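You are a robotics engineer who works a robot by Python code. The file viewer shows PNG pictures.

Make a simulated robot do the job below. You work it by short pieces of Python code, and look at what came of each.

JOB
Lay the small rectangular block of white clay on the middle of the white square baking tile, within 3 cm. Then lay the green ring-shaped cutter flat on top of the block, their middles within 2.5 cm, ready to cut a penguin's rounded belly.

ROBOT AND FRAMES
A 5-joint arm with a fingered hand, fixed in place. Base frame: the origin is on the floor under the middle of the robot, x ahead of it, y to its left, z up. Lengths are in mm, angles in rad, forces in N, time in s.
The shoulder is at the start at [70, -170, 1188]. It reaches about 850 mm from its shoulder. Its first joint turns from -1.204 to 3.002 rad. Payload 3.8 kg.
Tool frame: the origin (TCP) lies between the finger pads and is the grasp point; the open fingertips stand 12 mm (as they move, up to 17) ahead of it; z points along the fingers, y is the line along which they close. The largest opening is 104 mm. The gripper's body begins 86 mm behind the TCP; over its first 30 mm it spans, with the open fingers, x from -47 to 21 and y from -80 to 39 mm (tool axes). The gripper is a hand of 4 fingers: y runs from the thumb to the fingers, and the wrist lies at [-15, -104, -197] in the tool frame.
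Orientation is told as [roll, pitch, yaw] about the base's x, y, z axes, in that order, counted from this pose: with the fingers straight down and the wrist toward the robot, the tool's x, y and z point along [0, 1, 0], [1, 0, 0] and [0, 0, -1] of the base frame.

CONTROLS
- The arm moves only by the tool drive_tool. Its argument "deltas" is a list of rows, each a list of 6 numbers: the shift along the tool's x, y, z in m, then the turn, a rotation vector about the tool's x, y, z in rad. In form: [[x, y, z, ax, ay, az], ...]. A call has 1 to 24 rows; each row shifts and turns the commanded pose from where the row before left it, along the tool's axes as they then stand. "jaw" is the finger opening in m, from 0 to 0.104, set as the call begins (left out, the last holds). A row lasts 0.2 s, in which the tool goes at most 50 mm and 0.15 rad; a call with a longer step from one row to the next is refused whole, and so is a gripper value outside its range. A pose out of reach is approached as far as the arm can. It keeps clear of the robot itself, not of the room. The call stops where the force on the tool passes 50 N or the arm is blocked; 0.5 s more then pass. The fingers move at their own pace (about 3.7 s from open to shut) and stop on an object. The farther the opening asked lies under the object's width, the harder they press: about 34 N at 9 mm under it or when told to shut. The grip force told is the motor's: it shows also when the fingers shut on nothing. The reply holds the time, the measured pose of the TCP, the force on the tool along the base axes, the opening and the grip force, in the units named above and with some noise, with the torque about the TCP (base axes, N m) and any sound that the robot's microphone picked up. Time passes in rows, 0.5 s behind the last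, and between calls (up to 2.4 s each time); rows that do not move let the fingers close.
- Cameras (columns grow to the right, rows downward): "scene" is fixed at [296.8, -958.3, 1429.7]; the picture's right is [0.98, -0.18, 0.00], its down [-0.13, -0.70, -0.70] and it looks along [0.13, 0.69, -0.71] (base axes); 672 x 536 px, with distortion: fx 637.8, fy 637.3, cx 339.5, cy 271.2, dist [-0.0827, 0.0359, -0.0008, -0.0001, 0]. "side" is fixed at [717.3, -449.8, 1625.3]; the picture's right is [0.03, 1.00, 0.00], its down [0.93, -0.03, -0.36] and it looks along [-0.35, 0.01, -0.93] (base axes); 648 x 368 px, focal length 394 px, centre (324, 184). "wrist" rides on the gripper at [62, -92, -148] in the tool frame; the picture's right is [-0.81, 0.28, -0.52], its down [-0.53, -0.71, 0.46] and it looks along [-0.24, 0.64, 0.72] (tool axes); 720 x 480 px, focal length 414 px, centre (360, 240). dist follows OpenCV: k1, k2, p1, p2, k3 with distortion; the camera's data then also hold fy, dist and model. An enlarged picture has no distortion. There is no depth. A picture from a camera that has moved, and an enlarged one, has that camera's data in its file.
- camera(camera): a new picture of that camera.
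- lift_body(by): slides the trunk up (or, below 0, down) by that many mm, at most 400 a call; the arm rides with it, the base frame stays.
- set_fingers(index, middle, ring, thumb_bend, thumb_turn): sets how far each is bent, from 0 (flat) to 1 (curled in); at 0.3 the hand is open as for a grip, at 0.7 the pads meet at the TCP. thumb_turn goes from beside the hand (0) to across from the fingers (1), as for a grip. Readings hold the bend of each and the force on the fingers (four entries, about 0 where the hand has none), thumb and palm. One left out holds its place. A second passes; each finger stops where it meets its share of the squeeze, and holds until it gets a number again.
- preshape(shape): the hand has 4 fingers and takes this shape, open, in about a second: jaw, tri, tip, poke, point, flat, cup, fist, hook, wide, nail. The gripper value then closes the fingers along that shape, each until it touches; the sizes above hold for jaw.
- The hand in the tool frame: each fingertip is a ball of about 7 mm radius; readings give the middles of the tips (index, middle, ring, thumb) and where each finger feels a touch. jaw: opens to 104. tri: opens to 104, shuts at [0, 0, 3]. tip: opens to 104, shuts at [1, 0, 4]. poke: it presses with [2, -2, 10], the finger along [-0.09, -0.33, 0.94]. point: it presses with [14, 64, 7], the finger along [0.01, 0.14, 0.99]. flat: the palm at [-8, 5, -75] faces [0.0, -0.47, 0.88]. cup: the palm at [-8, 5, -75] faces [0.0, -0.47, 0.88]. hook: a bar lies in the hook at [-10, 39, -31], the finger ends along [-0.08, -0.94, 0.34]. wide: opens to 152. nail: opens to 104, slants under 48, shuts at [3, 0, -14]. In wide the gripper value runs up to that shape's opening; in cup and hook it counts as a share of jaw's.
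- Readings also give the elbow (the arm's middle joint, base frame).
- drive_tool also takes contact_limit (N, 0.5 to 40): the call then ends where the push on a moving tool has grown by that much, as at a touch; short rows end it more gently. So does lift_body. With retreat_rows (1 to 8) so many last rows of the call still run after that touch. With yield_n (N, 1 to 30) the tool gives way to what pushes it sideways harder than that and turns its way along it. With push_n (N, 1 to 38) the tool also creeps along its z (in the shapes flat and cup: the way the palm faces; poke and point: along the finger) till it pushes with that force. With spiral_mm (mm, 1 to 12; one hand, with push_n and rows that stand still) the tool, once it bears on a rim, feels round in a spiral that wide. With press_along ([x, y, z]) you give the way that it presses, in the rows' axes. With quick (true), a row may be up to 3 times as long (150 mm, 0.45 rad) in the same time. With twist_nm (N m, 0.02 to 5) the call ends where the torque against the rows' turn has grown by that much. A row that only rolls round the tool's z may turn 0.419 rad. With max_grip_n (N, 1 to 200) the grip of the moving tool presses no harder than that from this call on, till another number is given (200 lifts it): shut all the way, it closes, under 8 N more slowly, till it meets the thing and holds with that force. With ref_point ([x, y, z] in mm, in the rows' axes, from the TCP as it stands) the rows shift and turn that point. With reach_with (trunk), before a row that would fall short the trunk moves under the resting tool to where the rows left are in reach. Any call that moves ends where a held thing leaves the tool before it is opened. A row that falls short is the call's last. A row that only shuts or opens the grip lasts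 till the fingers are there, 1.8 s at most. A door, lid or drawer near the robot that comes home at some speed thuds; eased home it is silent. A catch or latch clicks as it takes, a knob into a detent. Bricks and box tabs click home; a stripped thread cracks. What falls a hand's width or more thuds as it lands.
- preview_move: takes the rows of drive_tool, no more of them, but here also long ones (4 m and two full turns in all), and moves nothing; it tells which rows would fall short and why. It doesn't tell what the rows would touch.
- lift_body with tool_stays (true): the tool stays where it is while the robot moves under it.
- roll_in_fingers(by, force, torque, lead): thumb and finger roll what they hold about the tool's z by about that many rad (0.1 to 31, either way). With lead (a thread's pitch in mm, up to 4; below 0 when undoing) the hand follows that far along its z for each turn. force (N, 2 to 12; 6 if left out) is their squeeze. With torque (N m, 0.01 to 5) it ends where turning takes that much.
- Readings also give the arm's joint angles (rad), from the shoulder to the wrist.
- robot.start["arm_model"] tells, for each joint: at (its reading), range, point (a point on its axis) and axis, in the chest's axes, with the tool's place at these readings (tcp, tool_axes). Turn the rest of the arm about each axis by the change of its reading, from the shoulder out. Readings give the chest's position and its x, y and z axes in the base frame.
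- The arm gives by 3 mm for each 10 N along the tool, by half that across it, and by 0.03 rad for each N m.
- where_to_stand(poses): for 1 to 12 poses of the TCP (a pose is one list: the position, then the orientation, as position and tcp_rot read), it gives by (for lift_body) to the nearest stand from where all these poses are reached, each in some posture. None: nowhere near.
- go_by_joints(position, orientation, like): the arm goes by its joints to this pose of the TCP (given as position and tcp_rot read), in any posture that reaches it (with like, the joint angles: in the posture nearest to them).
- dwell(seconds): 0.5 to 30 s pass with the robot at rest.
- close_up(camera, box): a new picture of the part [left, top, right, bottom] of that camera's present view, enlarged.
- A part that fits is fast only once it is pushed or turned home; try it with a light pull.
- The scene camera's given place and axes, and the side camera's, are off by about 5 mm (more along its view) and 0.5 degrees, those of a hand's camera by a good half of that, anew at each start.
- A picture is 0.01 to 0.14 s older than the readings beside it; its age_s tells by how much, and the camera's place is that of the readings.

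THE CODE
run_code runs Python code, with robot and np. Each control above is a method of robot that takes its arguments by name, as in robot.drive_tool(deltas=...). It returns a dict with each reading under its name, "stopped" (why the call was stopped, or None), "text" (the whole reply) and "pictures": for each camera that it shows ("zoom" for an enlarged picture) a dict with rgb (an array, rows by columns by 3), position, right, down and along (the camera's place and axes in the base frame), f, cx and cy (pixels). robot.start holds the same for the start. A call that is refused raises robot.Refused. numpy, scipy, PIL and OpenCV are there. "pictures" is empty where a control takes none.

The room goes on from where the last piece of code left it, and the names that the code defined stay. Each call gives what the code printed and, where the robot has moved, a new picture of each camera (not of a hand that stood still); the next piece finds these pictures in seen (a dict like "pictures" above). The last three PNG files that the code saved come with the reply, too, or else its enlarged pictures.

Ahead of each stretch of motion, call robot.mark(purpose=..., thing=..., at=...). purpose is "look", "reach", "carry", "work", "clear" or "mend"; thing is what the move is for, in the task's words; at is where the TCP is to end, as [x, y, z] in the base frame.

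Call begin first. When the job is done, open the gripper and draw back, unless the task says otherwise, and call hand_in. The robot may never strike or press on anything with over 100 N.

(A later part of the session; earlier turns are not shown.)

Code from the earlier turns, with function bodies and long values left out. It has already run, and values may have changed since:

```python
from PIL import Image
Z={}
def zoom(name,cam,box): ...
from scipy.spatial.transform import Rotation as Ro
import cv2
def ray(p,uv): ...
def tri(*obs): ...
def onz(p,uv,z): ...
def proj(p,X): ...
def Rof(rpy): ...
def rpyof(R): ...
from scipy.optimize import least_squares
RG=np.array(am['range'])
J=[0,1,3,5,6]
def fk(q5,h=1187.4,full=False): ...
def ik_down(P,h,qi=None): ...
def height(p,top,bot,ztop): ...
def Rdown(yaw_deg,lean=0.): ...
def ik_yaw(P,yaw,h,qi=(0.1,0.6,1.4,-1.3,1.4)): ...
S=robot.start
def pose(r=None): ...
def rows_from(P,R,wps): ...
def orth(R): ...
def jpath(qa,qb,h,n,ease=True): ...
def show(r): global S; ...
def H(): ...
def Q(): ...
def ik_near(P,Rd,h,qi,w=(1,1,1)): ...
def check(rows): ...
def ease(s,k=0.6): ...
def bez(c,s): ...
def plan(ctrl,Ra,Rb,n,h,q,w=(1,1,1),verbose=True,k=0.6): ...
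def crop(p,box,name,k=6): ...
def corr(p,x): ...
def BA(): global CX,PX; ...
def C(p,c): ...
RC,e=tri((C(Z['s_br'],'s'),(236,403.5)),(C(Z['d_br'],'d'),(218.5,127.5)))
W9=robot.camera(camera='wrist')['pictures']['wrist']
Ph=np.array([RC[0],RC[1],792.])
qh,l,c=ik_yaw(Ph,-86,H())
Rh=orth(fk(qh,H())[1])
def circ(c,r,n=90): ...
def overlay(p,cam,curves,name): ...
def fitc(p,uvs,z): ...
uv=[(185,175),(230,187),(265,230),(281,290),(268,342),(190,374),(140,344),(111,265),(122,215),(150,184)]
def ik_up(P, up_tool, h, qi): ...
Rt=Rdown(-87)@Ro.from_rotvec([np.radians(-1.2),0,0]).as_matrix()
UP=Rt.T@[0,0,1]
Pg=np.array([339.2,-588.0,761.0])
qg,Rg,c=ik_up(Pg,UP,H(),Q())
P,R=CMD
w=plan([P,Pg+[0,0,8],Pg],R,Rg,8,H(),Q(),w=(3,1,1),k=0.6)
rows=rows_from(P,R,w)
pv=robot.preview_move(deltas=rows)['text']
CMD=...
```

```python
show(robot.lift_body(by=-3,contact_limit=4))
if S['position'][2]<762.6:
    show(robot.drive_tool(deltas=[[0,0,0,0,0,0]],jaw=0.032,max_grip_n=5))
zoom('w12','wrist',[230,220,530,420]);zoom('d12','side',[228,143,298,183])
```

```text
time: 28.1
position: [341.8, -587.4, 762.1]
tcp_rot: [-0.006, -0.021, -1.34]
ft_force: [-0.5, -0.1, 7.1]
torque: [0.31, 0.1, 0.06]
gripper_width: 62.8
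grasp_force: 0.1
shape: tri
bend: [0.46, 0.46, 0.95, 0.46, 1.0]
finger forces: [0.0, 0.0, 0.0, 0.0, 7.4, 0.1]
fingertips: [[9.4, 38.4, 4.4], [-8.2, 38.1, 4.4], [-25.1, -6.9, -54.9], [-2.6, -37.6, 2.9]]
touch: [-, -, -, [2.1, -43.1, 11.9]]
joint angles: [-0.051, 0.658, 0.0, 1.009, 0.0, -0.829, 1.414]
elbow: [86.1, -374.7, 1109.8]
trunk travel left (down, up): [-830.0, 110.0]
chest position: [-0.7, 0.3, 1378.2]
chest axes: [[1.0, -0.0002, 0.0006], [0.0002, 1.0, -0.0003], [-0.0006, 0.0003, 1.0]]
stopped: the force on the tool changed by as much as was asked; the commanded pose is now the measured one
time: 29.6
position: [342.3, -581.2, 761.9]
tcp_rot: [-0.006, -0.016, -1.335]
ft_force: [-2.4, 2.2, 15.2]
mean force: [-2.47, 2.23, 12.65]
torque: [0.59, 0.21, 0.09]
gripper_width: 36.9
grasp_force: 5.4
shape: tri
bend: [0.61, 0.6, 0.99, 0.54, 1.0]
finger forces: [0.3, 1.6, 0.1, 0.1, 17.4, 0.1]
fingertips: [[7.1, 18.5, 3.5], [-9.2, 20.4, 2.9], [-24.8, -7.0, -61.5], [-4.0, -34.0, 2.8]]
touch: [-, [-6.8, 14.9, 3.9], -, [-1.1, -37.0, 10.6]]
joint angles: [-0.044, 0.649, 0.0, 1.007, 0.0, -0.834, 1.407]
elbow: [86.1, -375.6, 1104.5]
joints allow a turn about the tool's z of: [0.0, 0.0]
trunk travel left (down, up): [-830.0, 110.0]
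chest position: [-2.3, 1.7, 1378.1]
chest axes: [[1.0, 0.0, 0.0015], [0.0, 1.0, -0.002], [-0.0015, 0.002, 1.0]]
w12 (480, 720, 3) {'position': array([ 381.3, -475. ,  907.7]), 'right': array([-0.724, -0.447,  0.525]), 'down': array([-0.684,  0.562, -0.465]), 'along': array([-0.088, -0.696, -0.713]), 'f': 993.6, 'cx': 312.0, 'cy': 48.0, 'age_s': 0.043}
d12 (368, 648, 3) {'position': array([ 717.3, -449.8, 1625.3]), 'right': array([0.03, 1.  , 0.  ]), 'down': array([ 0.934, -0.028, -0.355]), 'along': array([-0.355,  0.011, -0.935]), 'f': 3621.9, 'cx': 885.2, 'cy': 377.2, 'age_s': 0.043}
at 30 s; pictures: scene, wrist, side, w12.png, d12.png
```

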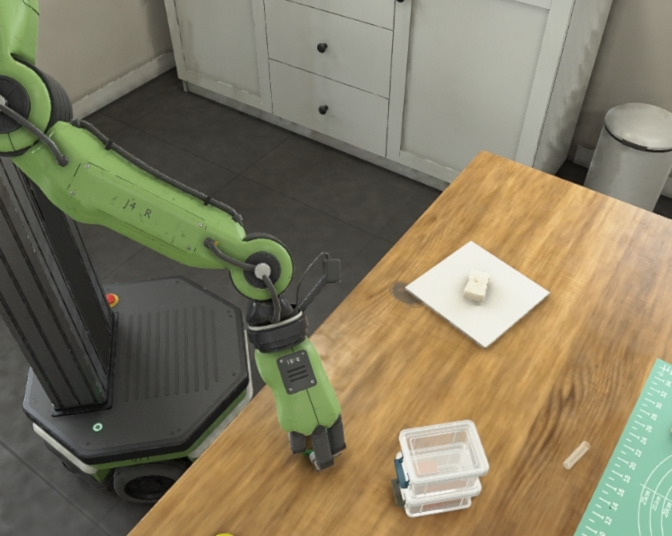

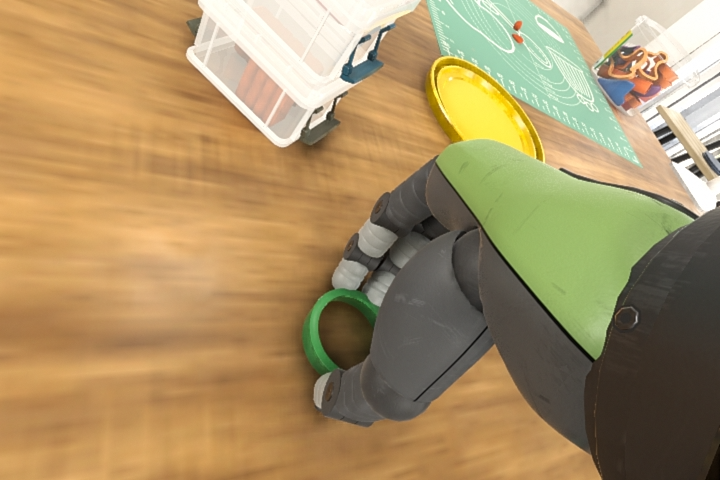

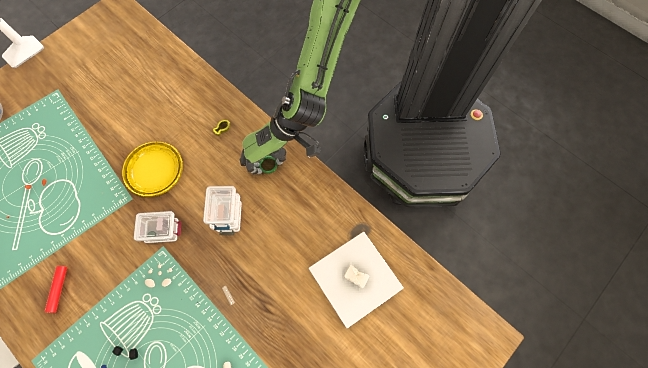

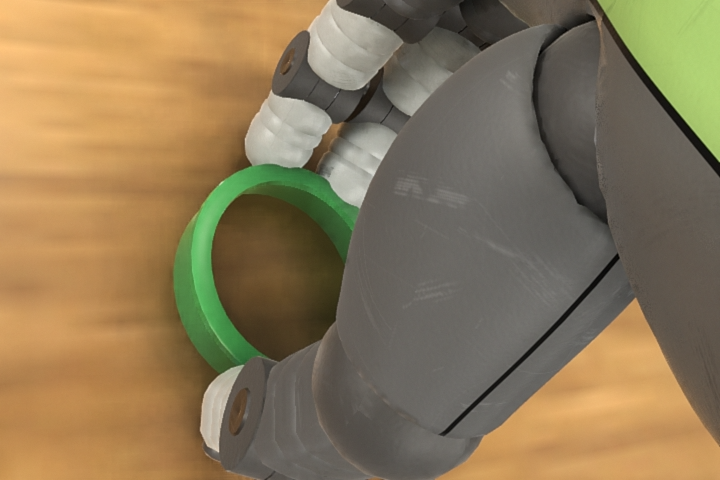

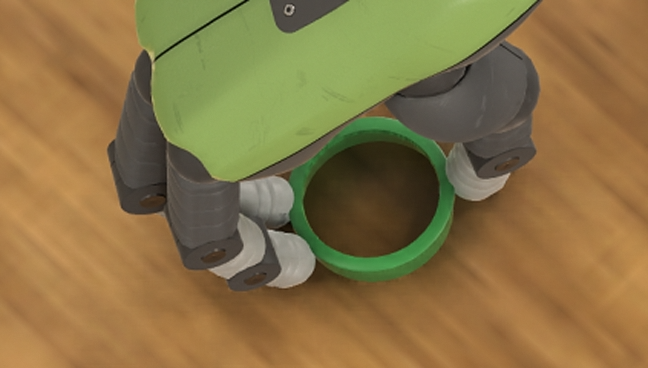

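```python
Pgr,Rgr=pose();UPg=Rgr.T@[0,0,1]
P,R=np.array([341.8,-587.4,762.1]),Rof([-0.006,-0.021,-1.34])
q=Q();w=[]
for dz in [1,2,3,4.5,7,11,16,20]:
    q,p,r=ik_near(P+[0,0,dz],R,1377.2,q,(2,1,1));w.append((p,r));print(p,np.degrees(rpyof(r)))
rows=rows_from(P,R,w);check(rows)
pv=robot.preview_move(deltas=rows)['text'];print(pv)
BT=np.array([tri((C(Z['s10'],'s'),a),(C(Z['d10'],'d'),b))[0] for a,b in [((240,247),(254,73)),((361,275),(197,185)),((399,148),(390,300)),((283,118),(451,181))]]);print(BT,BT.mean(0))
BC=BT.mean(0)
if pv.startswith('every'):
    robot.mark(purpose='carry',thing='green ring-shaped cutter',at=[float(BC[0]),float(BC[1]),782.0])
    show(robot.drive_tool(deltas=rows));CMD=w[-1]
    zoom('w13','wrist',[230,220,530,420]);zoom('d13','side',[228,143,298,183]);zoom('s13','scene',[265,400,365,480])
```

```text
[ 341.8 -587.4  763.1] [ -0.342  -1.201 -76.775]
[ 341.8 -587.4  764.1] [ -0.388  -1.257 -76.808]
[ 341.8 -587.4  765.1] [ -0.434  -1.314 -76.841]
[ 341.8 -587.4  766.6] [ -0.503  -1.399 -76.891]
[ 341.8 -587.4  769.1] [ -0.618  -1.542 -76.971]
[ 341.8 -587.4  773.1] [ -0.803  -1.773 -77.098]
[ 341.8   -587.4    778.099] [ -1.036  -2.067 -77.251]
[ 341.8   -587.399  782.099] [ -1.226  -2.306 -77.369]
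rows 8 max step 4.999761896425622 0.007127989970667044
every row is in reach
fingertips at the last pose, as now bent (base frame): [[352.0, -605.0, 779.0], [335.0, -610.0, 781.0], [315.0, -584.0, 845.0], [328.0, -556.0, 778.0]]
[[ 585.924 -391.386  771.431]
 [ 609.723 -405.066  772.378]
 [ 633.739 -365.775  770.529]
 [ 609.655 -351.379  770.684]] [ 609.76  -378.401  771.255]
time: 31.6
position: [340.7, -589.5, 782.2]
tcp_rot: [-0.024, -0.043, -1.347]
ft_force: [0.5, 0.4, -0.4]
torque: [-0.03, 0.03, -0.05]
gripper_width: 34.2
grasp_force: 3.7
shape: tri
bend: [0.6, 0.6, 1.0, 0.53, 1.0]
finger forces: [1.3, 2.3, 0.1, 0.1, 3.8, 0.1]
fingertips: [[7.8, 19.7, 4.3], [-9.2, 21.1, 4.0], [-25.1, -5.7, -62.8], [-1.5, -32.5, 3.6]]
touch: [[7.1, 13.4, 4.0], [-7.5, 15.8, 4.4], -, [-1.4, -25.8, 2.6]]
joint angles: [-0.098, 0.689, 0.0, 1.126, 0.0, -0.927, 1.445]
elbow: [74.6, -385.2, 1113.9]
joints allow a turn about the tool's z of: [0.0, 0.0]
trunk travel left (down, up): [-830.0, 110.0]
chest position: [-1.0, 0.1, 1377.1]
chest axes: [[1.0, 0.0, -0.0001], [0.0, 1.0, 0.0003], [0.0001, -0.0003, 1.0]]
w13 (480, 720, 3) {'position': array([ 381.4, -479.1,  925.2]), 'right': array([-0.722, -0.423,  0.547]), 'down': array([-0.684,  0.556, -0.473]), 'along': array([-0.104, -0.716, -0.691]), 'f': 993.6, 'cx': 312.0, 'cy': 48.0, 'age_s': 0.04}
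d13 (368, 648, 3) {'position': array([ 717.3, -449.8, 1625.3]), 'right': array([0.03, 1.  , 0.  ]), 'down': array([ 0.934, -0.028, -0.355]), 'along': array([-0.355,  0.011, -0.935]), 'f': 3621.9, 'cx': 885.2, 'cy': 377.2, 'age_s': 0.04}
s13 (538, 672, 3) {'position': array([ 296.8, -958.3, 1429.7]), 'right': array([ 0.983, -0.183,  0.   ]), 'down': array([-0.13 , -0.702, -0.7  ]), 'along': array([ 0.128,  0.688, -0.714]), 'f': 4193.7, 'cx': 498.7, 'cy': -851.1, 'age_s': 0.033}
at 32 s; pictures: scene, wrist, side, w13.png, d13.png, s13.png
```

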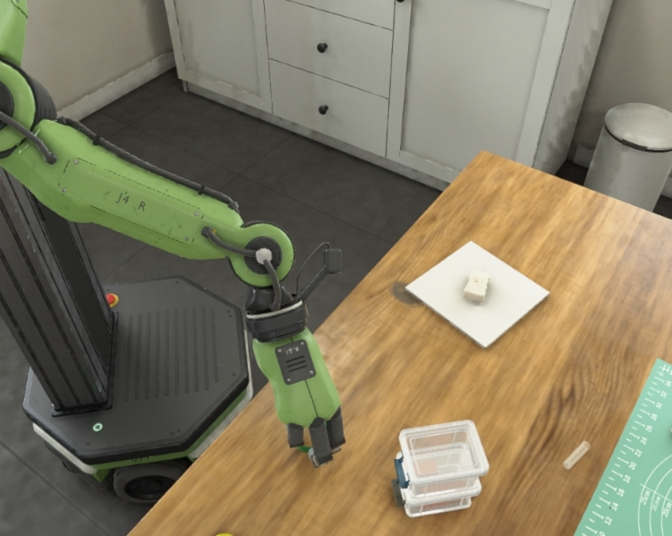

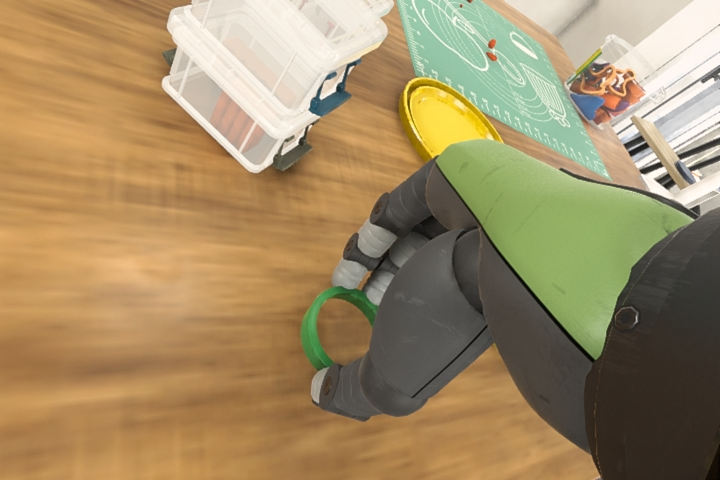

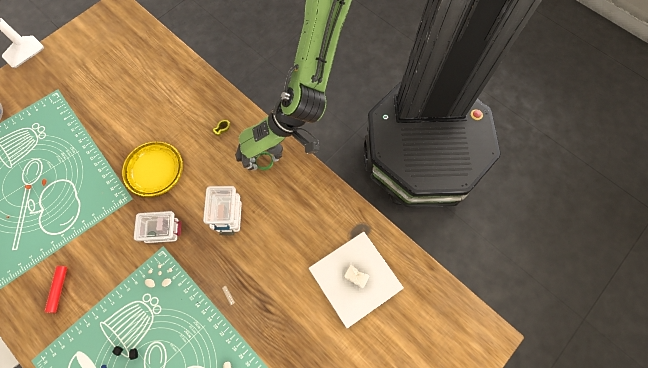

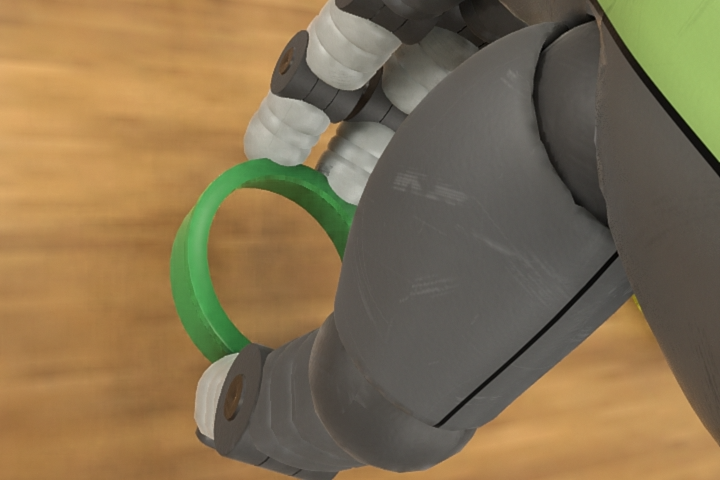

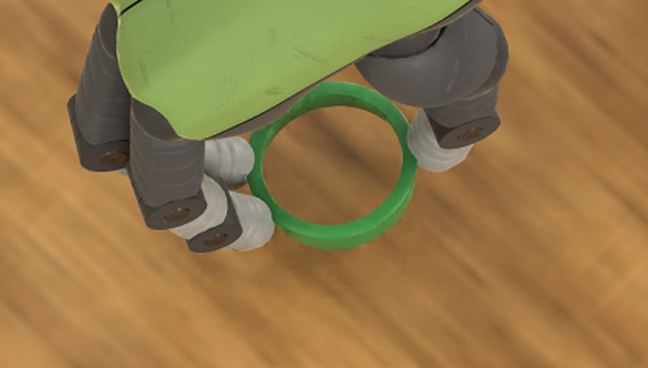

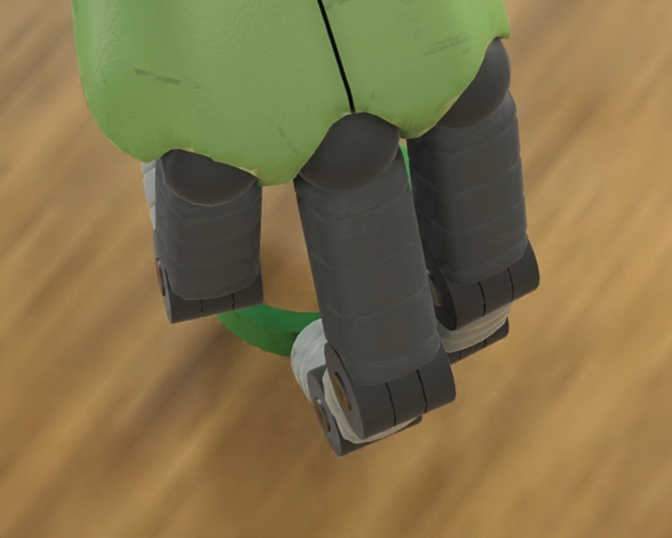

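```python
P,R=pose()
ro=[(C(Z['w13'],'w'),[(208,250),(213,215),(235,190),(215,293),(235,326)],17.7),(C(Z['w13'],'w'),[(243,162),(215,181),(197,205),(188,255),(198,305)],21.5),
    (C(Z['d13'],'d'),[(262,170),(285,209),(335,226),(380,209),(402,170)],17.7),(C(Z['d13'],'d'),[(335,81),(300,88),(375,92),(402,116)],21.5),
    (C(Z['s13'],'s'),[(268,307),(300,313)],17.7)]
def ringres(x):
    c=P+R@x[:3];n=R@(np.array([x[3],x[4],-1]));n/=np.linalg.norm(n);r=[]
    for p,uvs,rad in ro:
        for u in uvs:
            o,d=ray(p,u);X=o+d*((c-o)@n)/(d@n);r.append((np.linalg.norm(X-c)-rad)/0.5)
    return np.r_[r,(x[3:]-UPg[:2])/0.04]
fr=least_squares(ringres,[-1,-4,1,0,0]);print(fr.x,fr.fun,UPg)
RO=np.array([-1.3,-4.8,11.0])
UPr=UPg
qq,Rp,c=ik_up(np.array([BC[0],BC[1],782.]),UPr,1377.2,[0.6,0.3,0.5,-0.5,0.4])
Pp=BC-Rp@RO;print(Pp)
qq,Rp,c=ik_up(Pp,UPr,1377.2,qq);print(qq,np.degrees(rpyof(Rp)),c)
Pa=Pp+[0,0,13]
qa,Ra,c=ik_up(Pa,UPr,1377.2,qq)
P,R=CMD
w=plan([P,P+[20,25,45],Pa+[-45,-30,35],Pa],R,Ra,17,1377.2,Q(),w=(1,1,0.3),k=0.85)
rows=rows_from(P,R,w);check(rows)
pv=robot.preview_move(deltas=rows)['text'];print(pv)
if pv.startswith('every') and abs(fr.x[3:]-UPg[:2]).max()<0.08:
    show(robot.drive_tool(deltas=rows));CMD=w[-1]
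    zoom('w14','wrist',[230,220,530,420]);zoom('s14','scene',[425,240,535,328]);zoom('d14','side',[320,250,400,296])
```

```text
[-1.715 -6.456  0.56   0.01   0.024] [-1.113 -0.074 -0.659 -0.584 -0.47  -0.016 -0.85  -0.618 -0.841 -0.078  0.308  0.292  1.743  2.419  1.354  0.299  0.158 -0.375 -0.521  0.218 -0.294
  0.393  0.197] [-0.006  0.016 -1.   ]
[ 614.495 -379.31   782.323]
[ 0.624  0.289  0.449 -0.467  0.376] [ -0.344  -0.917 -27.147] 6.517143638811129e-27
[ 343.  -586.   784.4] [ -1.2  -2.4 -76.8] [-0.095  0.688  1.132 -0.93   1.439]
[ 346.2 -582.7  788.6] [ -1.3  -2.6 -75.6] [-0.105  0.692  1.161 -0.938  1.43 ]
[ 352.5 -576.8  794. ] [ -1.3  -2.8 -73.7] [-0.112  0.693  1.197 -0.947  1.409]
[ 363.2 -567.6  800. ] [ -1.3  -2.8 -71.2] [-0.11   0.689  1.233 -0.958  1.373]
[ 378.9 -554.7  805.9] [ -1.3  -2.7 -68. ] [-0.093  0.677  1.264 -0.967  1.317]
[ 399.8 -538.1  811.2] [ -1.2  -2.3 -64.1] [-0.06   0.653  1.284 -0.972  1.239]
[ 425.2 -518.4  815.3] [ -1.1  -1.9 -59.5] [-0.011  0.617  1.287 -0.968  1.139]
[ 453.8 -496.5  818. ] [ -1.   -1.5 -54.5] [ 0.051  0.572  1.269 -0.953  1.024]
[ 483.9 -473.9  819. ] [ -0.8  -1.2 -49.2] [ 0.123  0.521  1.228 -0.927  0.903]
[ 513.6 -451.9  818.4] [ -0.6  -1.  -44.2] [ 0.199  0.469  1.165 -0.891  0.787]
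[ 540.9 -431.8  816.3] [ -0.4  -0.9 -39.8] [ 0.275  0.421  1.084 -0.845  0.684]
[ 564.5 -414.6  812.9] [ -0.3  -0.8 -36. ] [ 0.347  0.381  0.99  -0.793  0.597]
[ 583.3 -401.1  808.8] [ -0.3  -0.8 -33. ] [ 0.412  0.349  0.891 -0.738  0.528]
[ 597.2 -391.2  804.4] [ -0.3  -0.9 -30.8] [ 0.469  0.325  0.795 -0.683  0.476]
[ 606.5 -384.7  800.3] [ -0.3  -0.9 -29.3] [ 0.514  0.31   0.71  -0.634  0.438]
[ 612.  -381.   797.1] [ -0.3  -0.9 -28.3] [ 0.547  0.3    0.645 -0.595  0.415]
[ 614.5 -379.3  795.3] [ -0.3  -0.9 -27.9] [ 0.565  0.296  0.608 -0.574  0.403]
rows 17 max step 37.69646969696793 0.09144975435291751
every row is in reach
fingertips at the last pose, as now bent (base frame): [[634.0, -381.0, 793.0], [627.0, -397.0, 793.0], [595.0, -398.0, 860.0], [583.0, -366.0, 793.0]]
time: 35.4
position: [612.5, -377.7, 797.4]
tcp_rot: [-0.005, -0.02, -0.484]
ft_force: [-0.6, 0.0, 1.1]
torque: [-0.02, 0.01, -0.02]
gripper_width: 34.2
grasp_force: 3.2
shape: tri
bend: [0.6, 0.6, 1.0, 0.53, 1.0]
finger forces: [1.3, 2.5, 0.0, 0.1, 3.7, 0.0]
fingertips: [[7.8, 19.7, 4.3], [-9.2, 21.1, 4.0], [-25.1, -5.7, -62.8], [-1.5, -32.5, 3.6]]
touch: [[6.9, 14.1, 4.7], [-7.0, 16.2, 4.5], -, [-0.9, -25.8, 3.3]]
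joint angles: [0.545, 0.297, 0.0, 0.649, 0.0, -0.592, 0.407]
elbow: [263.9, -269.1, 1113.1]
joints allow a turn about the tool's z of: [0.0, 0.0]
trunk travel left (down, up): [-830.0, 110.0]
chest position: [-1.1, 0.2, 1377.1]
chest axes: [[1.0, 0.0, -0.0001], [0.0, 1.0, 0.0002], [0.0001, -0.0002, 1.0]]
w14 (480, 720, 3) {'position': array([ 558. , -279.4,  942.4]), 'right': array([-0.141, -0.838,  0.528]), 'down': array([-0.874, -0.146, -0.464]), 'along': array([ 0.466, -0.526, -0.711]), 'f': 993.6, 'cx': 312.0, 'cy': 48.0, 'age_s': 0.025}
s14 (538, 672, 3) {'position': array([ 296.8, -958.3, 1429.7]), 'right': array([ 0.983, -0.183,  0.   ]), 'down': array([-0.13 , -0.702, -0.7  ]), 'along': array([ 0.128,  0.688, -0.714]), 'f': 3844.5, 'cx': -516.3, 'cy': 190.5, 'age_s': 0.018}
d14 (368, 648, 3) {'position': array([ 717.3, -449.8, 1625.3]), 'right': array([0.03, 1.  , 0.  ]), 'down': array([ 0.934, -0.028, -0.355]), 'along': array([-0.355,  0.011, -0.935]), 'f': 3149.5, 'cx': 36.0, 'cy': -528.0, 'age_s': 0.024}
at 35 s; pictures: scene, wrist, side, w14.png, s14.png, d14.png
```

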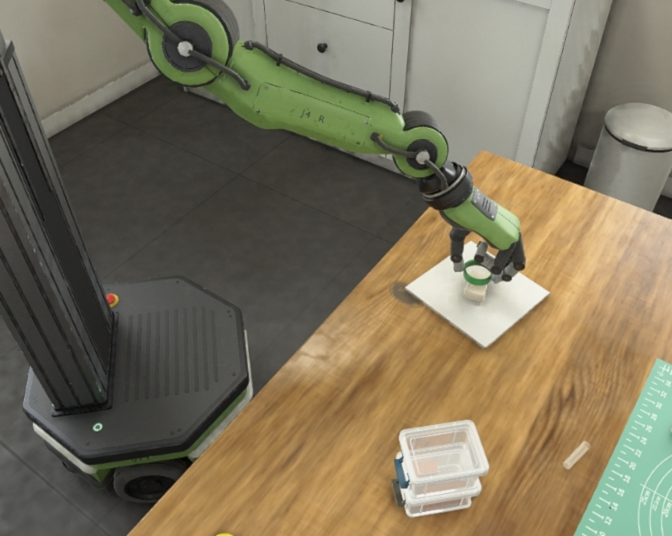

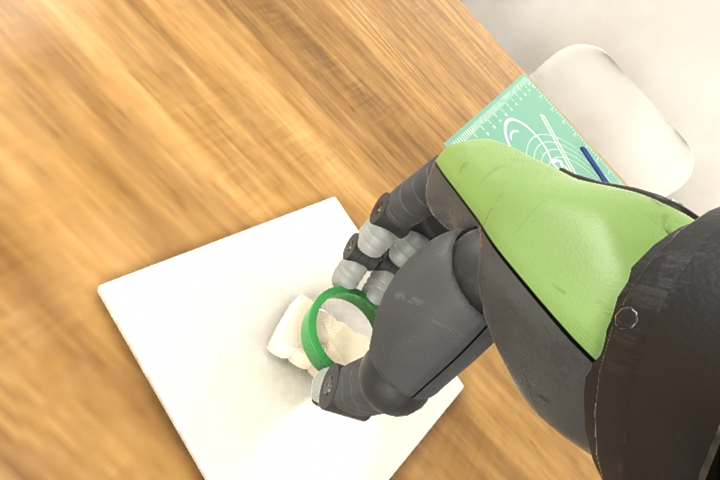

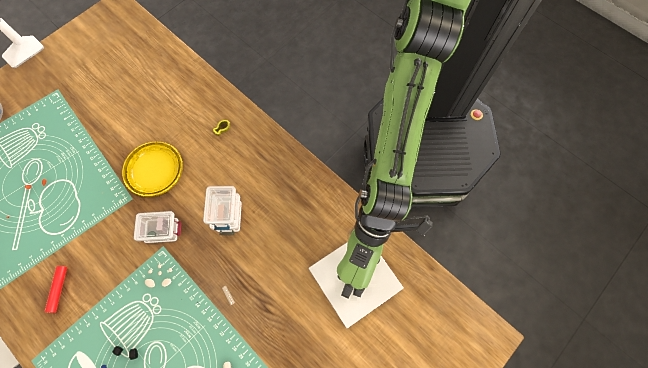

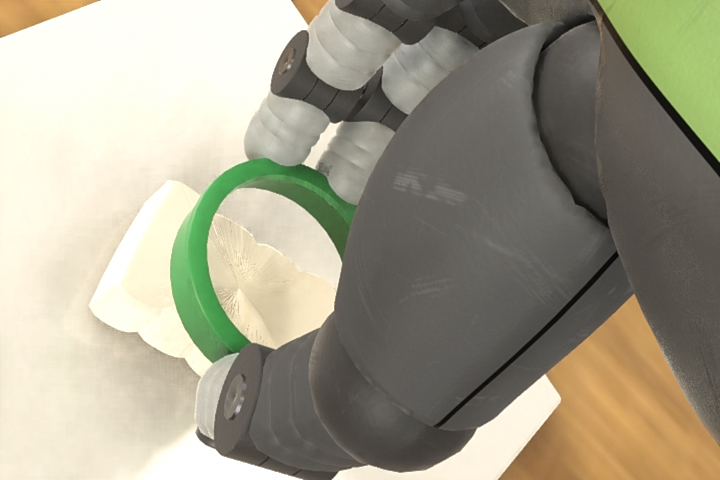

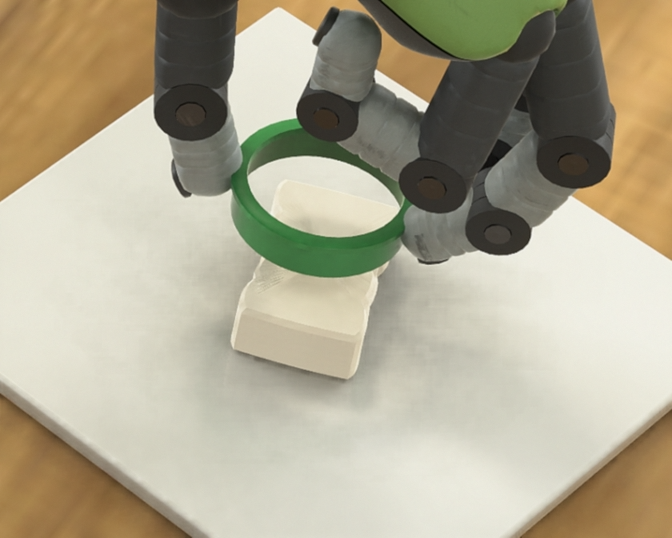

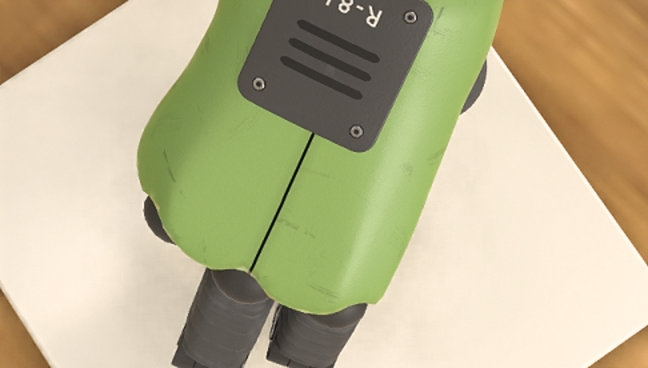

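```python
P,R=pose()
ro=[(C(Z['w14'],'w'),[(208,250),(213,215),(235,190),(215,293),(235,326)],17.4),(C(Z['w14'],'w'),[(243,162),(215,181),(197,205),(188,255),(198,305)],21.4),
    (C(Z['s14'],'s'),[(247,180),(262,210),(300,232),(335,237),(375,230),(401,205),(268,145),(298,134)],17.6),(C(Z['s14'],'s'),[(231,185),(243,143),(268,125),(295,119)],21.5)]
fr=least_squares(ringres,[-1,-4,1,0,0]);print(fr.x,fr.fun)
rc=P+R@fr.x[:3];print('ring top centre',rc,'normal',R@np.array([fr.x[3],fr.x[4],-1]),'block',BC)
print('block corners via wrist+scene',tri((C(Z['w14'],'w'),(170,180)),(C(Z['s10'],'s'),(399,148))),tri((C(Z['w14'],'w'),(240,289)),(C(Z['s10'],'s'),(320,194)),(C(Z['d10'],'d'),(323,183))))
overlay(Z['s14'],'s',[circ(rc,21.5),circ([rc[0],rc[1],771],21),np.r_[BT,BT[:1]]],'o2.png')
```

```text
[-2.115 -5.071  2.303 -0.002  0.015] [-0.238  0.659 -0.199  0.307  0.36  -0.159 -0.701 -0.251 -0.304  0.435  0.126  0.21  -0.237 -0.662  0.438  1.339 -1.164 -1.231  0.142  0.32   1.252
  0.971  0.093 -0.029]
ring top centre [ 607.064 -377.245  795.006] normal [-0.003  0.005  1.   ] block [ 609.76  -378.401  771.255]
block corners via wrist+scene (array([ 633.322, -366.239,  770.488]), [np.float64(0.6447247142359197), np.float64(0.6447247142360494)]) (array([ 609.306, -378.731,  772.406]), [np.float64(0.40398692066421676), np.float64(0.22452944314148898), np.float64(0.4690448040304456)])
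at 35 s; pictures: o2.png
```

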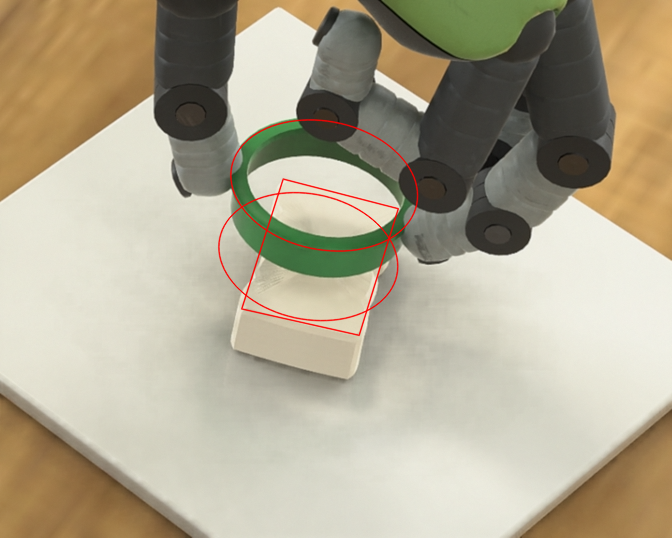

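```python
P,R=pose()
Pp=P+np.array([BC[0]-rc[0],BC[1]-rc[1],-14.0])*[0.8,0.8,1]
q=Q();w=[]
for s in [0.2,0.42,0.62,0.76,0.86,0.93,1.0]:
    p=P+(Pp-P)*np.array([min(1,s/0.76),min(1,s/0.76),s])
    q,r,c=ik_up(p,R.T@[0,0,1],H(),q);w.append((p,r));print(p,np.degrees(rpyof(r)),q)
rows=rows_from(P,R,w);check(rows)
pv=robot.preview_move(deltas=rows)['text'];print(pv)
if pv.startswith('every'):
    robot.mark(purpose='carry',thing='green ring-shaped cutter',at=[float(x) for x in Pp])
    show(robot.drive_tool(deltas=rows,contact_limit=2.2))
    zoom('w15','wrist',[230,220,530,420]);zoom('s15','scene',[425,240,535,328])
```

```text
[ 613.068 -377.943  794.6  ] [ -0.286  -1.146 -27.684] [ 0.551  0.295  0.629 -0.576  0.405]
[ 613.692 -378.211  791.52 ] [ -0.286  -1.146 -27.526] [ 0.566  0.293  0.59  -0.551  0.398]
[ 614.26  -378.455  788.72 ] [ -0.286  -1.146 -27.377] [ 0.582  0.292  0.551 -0.527  0.392]
[ 614.657 -378.625  786.76 ] [ -0.286  -1.146 -27.268] [ 0.594  0.291  0.522 -0.508  0.387]
[ 614.657 -378.625  785.36 ] [ -0.286  -1.146 -27.192] [ 0.601  0.29   0.503 -0.496  0.384]
[ 614.657 -378.625  784.38 ] [ -0.286  -1.146 -27.137] [ 0.606  0.289  0.49  -0.487  0.381]
[ 614.657 -378.625  783.4  ] [ -0.286  -1.146 -27.082] [ 0.611  0.289  0.476 -0.478  0.379]
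rows 7 max step 3.1540598354802407 0.002757784552441301
every row is in reach
fingertips at the last pose, as now bent (base frame): [[636.0, -382.0, 779.0], [629.0, -398.0, 779.0], [598.0, -399.0, 846.0], [585.0, -367.0, 779.0]]
time: 37.0
position: [615.7, -379.9, 782.2]
tcp_rot: [-0.008, -0.02, -0.476]
ft_force: [-1.2, -0.6, 1.3]
torque: [0.01, -0.01, 0.01]
gripper_width: 34.2
grasp_force: 3.5
shape: tri
bend: [0.6, 0.6, 1.0, 0.53, 1.0]
finger forces: [1.3, 2.8, 0.1, 0.1, 4.0, 0.0]
fingertips: [[8.2, 18.7, 4.1], [-9.2, 21.1, 4.0], [-25.1, -5.7, -62.8], [-2.7, -32.1, 3.2]]
touch: [[6.8, 14.1, 3.7], [-7.1, 16.7, 4.2], -, [-1.8, -25.5, 3.0]]
joint angles: [0.625, 0.29, 0.0, 0.445, 0.0, -0.463, 0.377]
elbow: [283.3, -267.6, 1129.7]
joints allow a turn about the tool's z of: [0.0, 0.0]
trunk travel left (down, up): [-830.0, 110.0]
chest position: [-1.5, 0.2, 1377.2]
chest axes: [[1.0, -0.0001, 0.0003], [0.0001, 1.0, 0.0002], [-0.0003, -0.0002, 1.0]]
w15 (480, 720, 3) {'position': array([ 558.8, -283. ,  929. ]), 'right': array([-0.135, -0.841,  0.525]), 'down': array([-0.871, -0.152, -0.468]), 'along': array([ 0.473, -0.52 , -0.711]), 'f': 993.6, 'cx': 312.0, 'cy': 48.0, 'age_s': 0.025}
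s15 (538, 672, 3) {'position': array([ 296.8, -958.3, 1429.7]), 'right': array([ 0.983, -0.183,  0.   ]), 'down': array([-0.13 , -0.702, -0.7  ]), 'along': array([ 0.128,  0.688, -0.714]), 'f': 3844.5, 'cx': -516.3, 'cy': 190.5, 'age_s': 0.021}
at 38 s; pictures: scene, wrist, side, w15.png, s15.png
```

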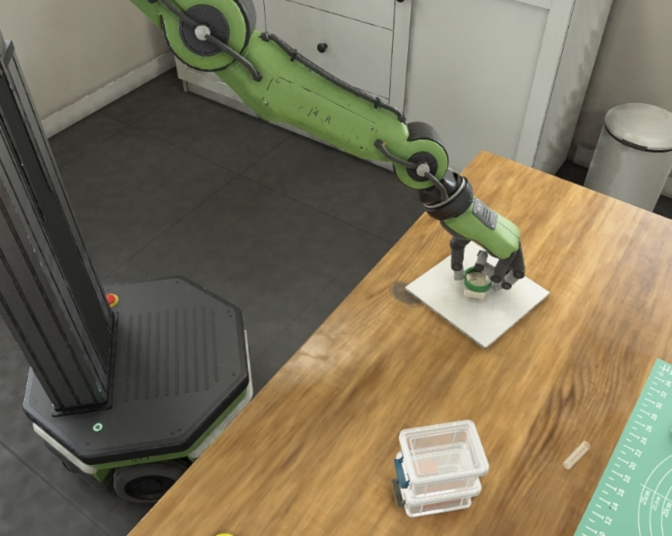

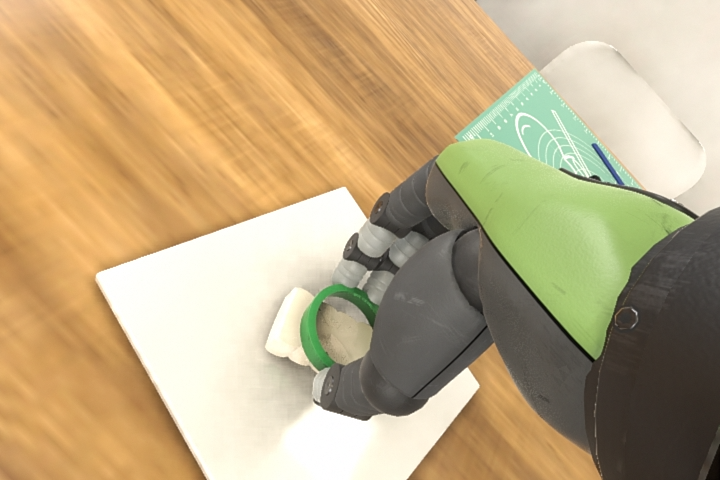

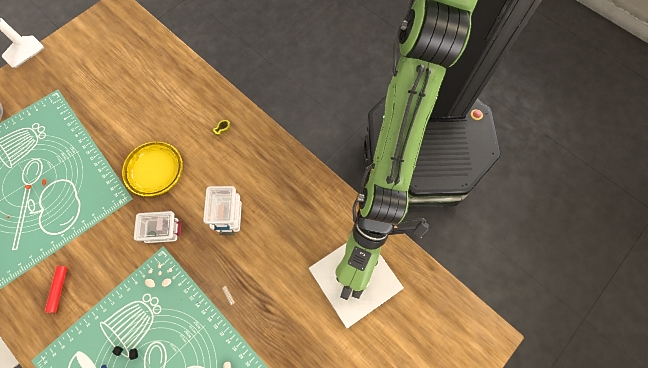

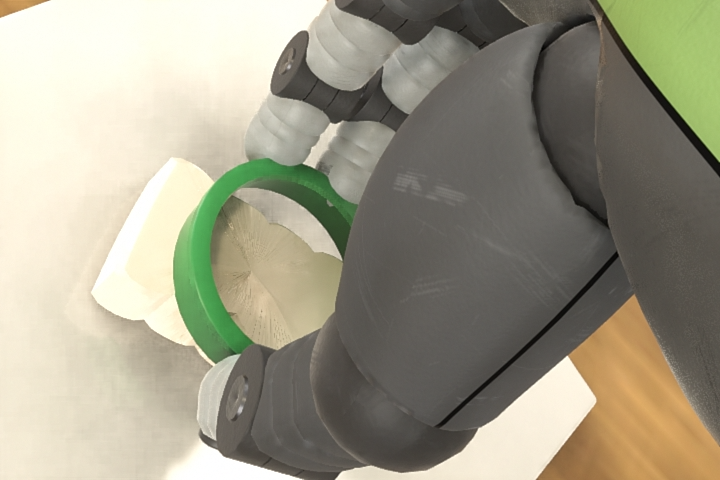

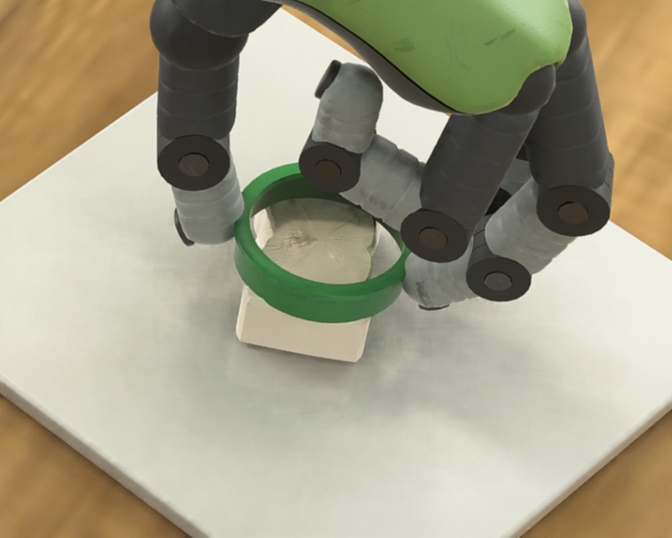

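```python
zoom('s16','scene',[447,262,507,310]);zoom('w16','wrist',[255,275,405,375])
P,R=pose()
ro=[(C(Z['w15'],'w'),[(211,252),(217,215),(238,190),(218,293),(238,326)],17.4),(C(Z['w15'],'w'),[(245,162),(218,181),(200,205),(192,255)],21.4),
    (C(Z['s15'],'s'),[(251,225),(266,256),(303,278),(338,284),(378,276),(404,250),(272,190),(300,179)],17.6),(C(Z['s15'],'s'),[(235,232),(246,189),(272,170),(298,164)],21.5)]
fr=least_squares(ringres,[-1,-4,1,0,0]);print(fr.x,fr.fun)
rc=P+R@fr.x[:3];print('ring top centre',rc,'normal',R@np.array([fr.x[3],fr.x[4],-1]),'block was',BC)
print('block star',tri((C(Z['w15'],'w'),(248,271)),(C(Z['s15'],'s'),(322,240))))
for p,a,b in [('s14',(232,348),(353,378)),('s15',(237,340),(360,362))]:
    print(onz(C(Z[p],'s'),a,757),onz(C(Z[p],'s'),b,757))
for p,a,b in [('w14',(170,180),(89,305)),('w15',(174,157),(91,292))]:
    print(onz(C(Z[p],'w'),a,770.5),onz(C(Z[p],'w'),b,757))
```

```text
s16 (538, 672, 3) {'position': array([ 296.8, -958.3, 1429.7]), 'right': array([ 0.983, -0.183,  0.   ]), 'down': array([-0.13 , -0.702, -0.7  ]), 'along': array([ 0.128,  0.688, -0.714]), 'f': 7059.8, 'cx': -1193.1, 'cy': 103.7, 'age_s': 0.043}
w16 (480, 720, 3) {'position': array([ 558.6, -282.6,  928.5]), 'right': array([-0.134, -0.841,  0.524]), 'down': array([-0.871, -0.152, -0.466]), 'along': array([ 0.472, -0.519, -0.713]), 'f': 1987.2, 'cx': 504.0, 'cy': -168.0, 'age_s': 0.017}
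[-3.278 -5.872 -0.158 -0.015  0.017] [-0.013  0.441 -0.177  0.553  0.529 -0.086 -0.678 -0.133 -0.455  0.071  0.094 -0.362 -0.293  0.329  1.35  -1.138 -1.047  0.302  0.41   1.167  0.904
 -0.224  0.037]
ring top centre [ 608.977 -380.12   782.267] normal [-0.005 -0.005  1.   ] block was [ 609.76  -378.401  771.255]
block star (array([ 610.58 , -375.373,  773.436]), [np.float64(0.31086602088992915), np.float64(0.31086602088986387)])
[ 585.977 -390.785  757.   ] [ 610.991 -404.991  757.   ]
[ 587.95  -388.536  757.   ] [ 614.317 -400.447  757.   ]
[ 632.614 -366.068  770.5  ] [ 609.759 -352.616  757.   ]
[ 633.787 -362.916  770.5  ] [ 610.391 -350.262  757.   ]
at 38 s; pictures: s16.png, w16.png
```

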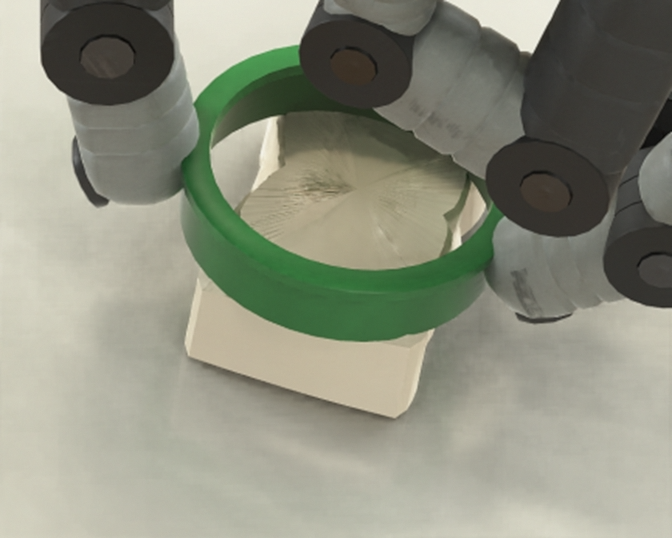

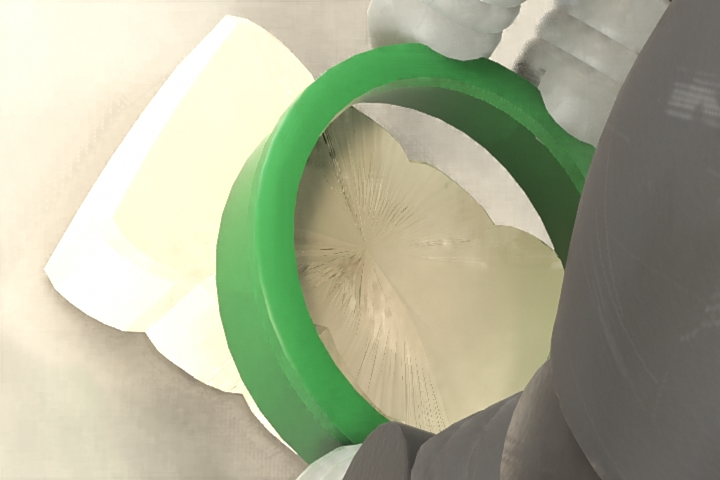

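```python
P,R=pose()
Pe=P+np.array([-70,45,120.])
robot.mark(purpose='clear',thing='green ring-shaped cutter',at=[float(x) for x in Pe])
show(robot.drive_tool(deltas=[[0,0,0,0,0,0]],jaw=0.068))
zoom('s17','scene',[447,262,507,310]);zoom('w17','wrist',[255,275,405,375])
```

```text
time: 39.7
position: [614.6, -380.8, 782.6]
tcp_rot: [-0.006, -0.018, -0.474]
ft_force: [-0.4, 0.2, -0.2]
mean force: [0.18, -0.31, 0.25]
torque: [0.0, 0.02, 0.02]
gripper_width: 69.2
grasp_force: 0.1
shape: tri
bend: [0.44, 0.44, 0.95, 0.43, 0.99]
finger forces: [0.0, 0.0, 0.1, 0.0, 0.1, 0.1]
fingertips: [[8.6, 41.5, 4.1], [-9.2, 40.7, 4.1], [-24.6, -7.5, -56.2], [-0.4, -42.5, 3.2]]
joint angles: [0.625, 0.29, 0.0, 0.445, 0.0, -0.463, 0.377]
elbow: [283.6, -264.4, 1132.7]
joints allow a turn about the tool's z of: [0.0, 0.0]
trunk travel left (down, up): [-830.0, 110.0]
chest position: [-1.1, 0.2, 1377.1]
chest axes: [[1.0, 0.0, 0.0], [0.0, 1.0, 0.0002], [0.0, -0.0002, 1.0]]
s17 (538, 672, 3) {'position': array([ 296.8, -958.3, 1429.7]), 'right': array([ 0.983, -0.183,  0.   ]), 'down': array([-0.13 , -0.702, -0.7  ]), 'along': array([ 0.128,  0.688, -0.714]), 'f': 7059.8, 'cx': -1193.1, 'cy': 103.7, 'age_s': 0.024}
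w17 (480, 720, 3) {'position': array([ 558.7, -282.7,  928.5]), 'right': array([-0.134, -0.841,  0.524]), 'down': array([-0.871, -0.152, -0.467]), 'along': array([ 0.472, -0.519, -0.712]), 'f': 1987.2, 'cx': 504.0, 'cy': -168.0, 'age_s': 0.031}
at 40 s; pictures: scene, wrist, side, s17.png, w17.png
```

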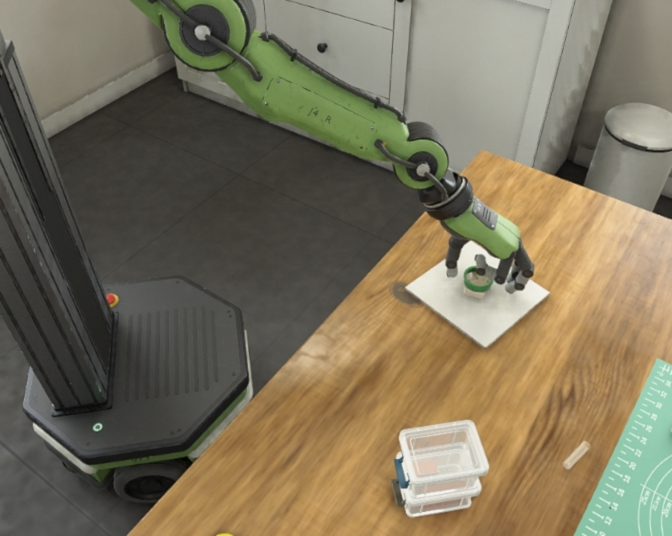

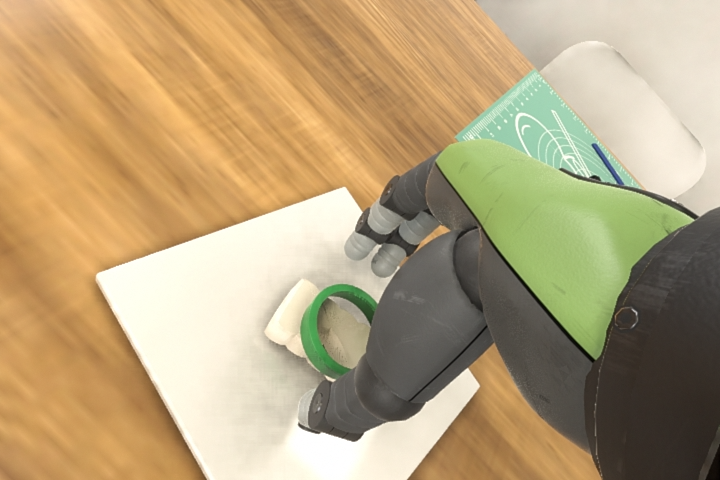

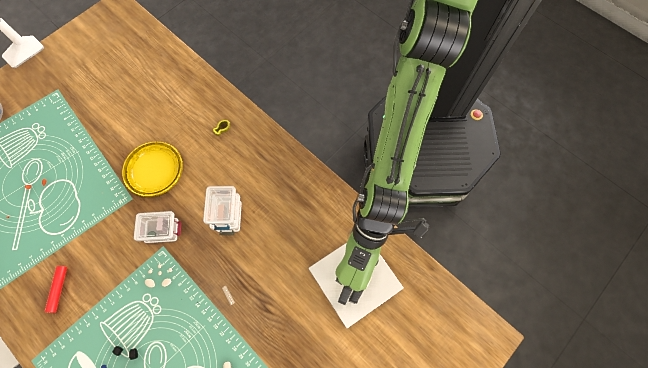

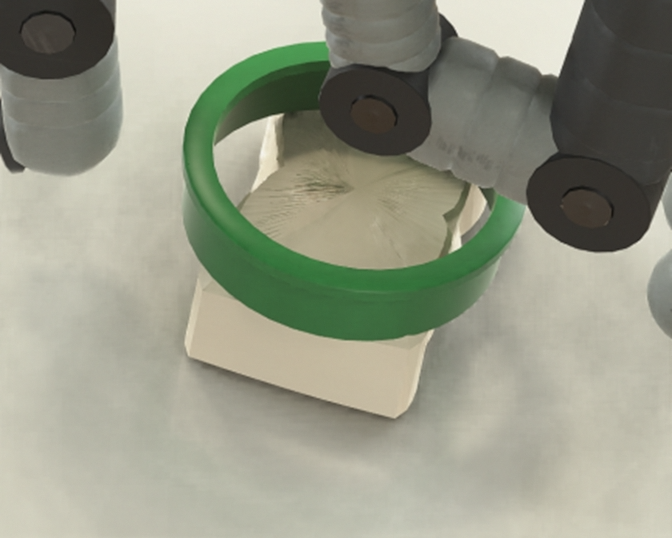

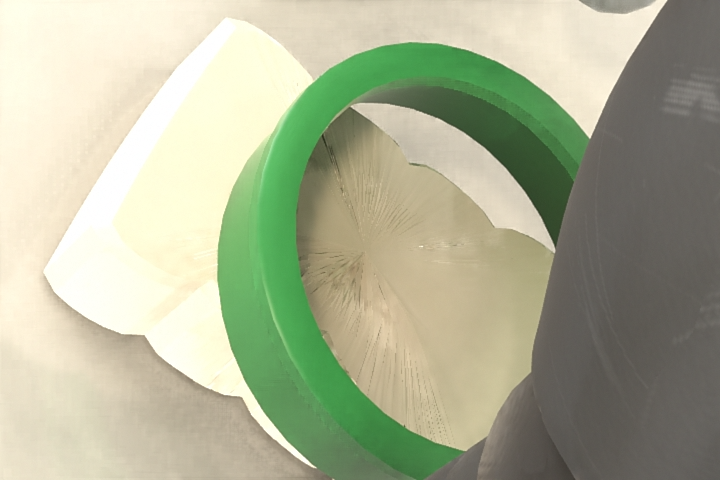

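```python
P,R=pose()
qe,rp,c=ik_down(Pe,H());Re=orth(fk(qe,H())[1])
w=plan([P,P+[0,0,50],P+[-10,5,95],Pe],R,Re,8,H(),Q(),w=(1,1,0.2),k=0.7)
rows=rows_from(P,R,w);check(rows)
pv=robot.preview_move(deltas=rows)['text'];print(pv)
if pv.startswith('every'):
    show(robot.drive_tool(deltas=rows))
zoom('s18','scene',[447,262,507,310]);zoom('d18','side',[326,258,388,294])
```

```text
[ 614.5 -380.7  792.7] [ -0.3  -1.  -27.9] [ 0.576  0.296  0.577 -0.552  0.4  ]
[ 613.3 -380.1  809.6] [ -0.3  -0.9 -28.8] [ 0.522  0.305  0.737 -0.666  0.429]
[ 609.8 -378.   830.5] [ -0.3  -0.7 -29.9] [ 0.47   0.316  0.901 -0.788  0.461]
[ 602.2 -373.2  851.9] [ -0.2  -0.6 -30.9] [ 0.418  0.326  1.063 -0.907  0.494]
[ 589.8 -365.   871.3] [ -0.2  -0.4 -31.7] [ 0.36   0.334  1.223 -1.019  0.524]
[ 573.5 -354.1  886.6] [ -0.1  -0.2 -31.9] [ 0.3    0.339  1.37  -1.113  0.549]
[ 557.  -342.7  896.9] [ -0.1  -0.1 -31.7] [ 0.245  0.34   1.49  -1.182  0.565]
[ 545.7 -334.9  902.2] [  0.    0.  -31.4] [ 0.209  0.339  1.562 -1.219  0.572]
rows 8 max step 24.88187221294891 0.019236422538359815
every row is in reach
fingertips at the last pose, as now bent (base frame): [[585.0, -348.0, 898.0], [576.0, -363.0, 898.0], [526.0, -352.0, 958.0], [509.0, -312.0, 899.0]]
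time: 41.8
position: [544.8, -333.8, 902.1]
tcp_rot: [-0.002, 0.002, -0.546]
ft_force: [-0.5, 0.3, 0.5]
torque: [-0.02, 0.0, -0.01]
gripper_width: 69.0
grasp_force: 0.0
shape: tri
bend: [0.44, 0.44, 0.95, 0.43, 0.99]
finger forces: [0.0, 0.0, 0.0, 0.0, 0.0, 0.0]
fingertips: [[8.6, 41.5, 4.1], [-9.2, 40.7, 4.1], [-24.6, -7.5, -56.2], [0.1, -41.2, 2.6]]
joint angles: [0.209, 0.339, 0.0, 1.562, 0.0, -1.22, 0.569]
elbow: [165.3, -283.9, 1070.7]
joints allow a turn about the tool's z of: [0.0, 0.0]
trunk travel left (down, up): [-830.0, 110.0]
chest position: [-1.0, 0.2, 1377.1]
chest axes: [[1.0, 0.0, -0.0002], [0.0, 1.0, 0.0002], [0.0002, -0.0002, 1.0]]
s18 (538, 672, 3) {'position': array([ 296.8, -958.3, 1429.7]), 'right': array([ 0.983, -0.183,  0.   ]), 'down': array([-0.13 , -0.702, -0.7  ]), 'along': array([ 0.128,  0.688, -0.714]), 'f': 7059.8, 'cx': -1193.1, 'cy': 103.7, 'age_s': 0.025}
d18 (368, 648, 3) {'position': array([ 717.3, -449.8, 1625.3]), 'right': array([0.03, 1.  , 0.  ]), 'down': array([ 0.934, -0.028, -0.355]), 'along': array([-0.355,  0.011, -0.935]), 'f': 4024.4, 'cx': -13.3, 'cy': -756.4, 'age_s': 0.031}
at 42 s; pictures: scene, wrist, side, s18.png, d18.png
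```

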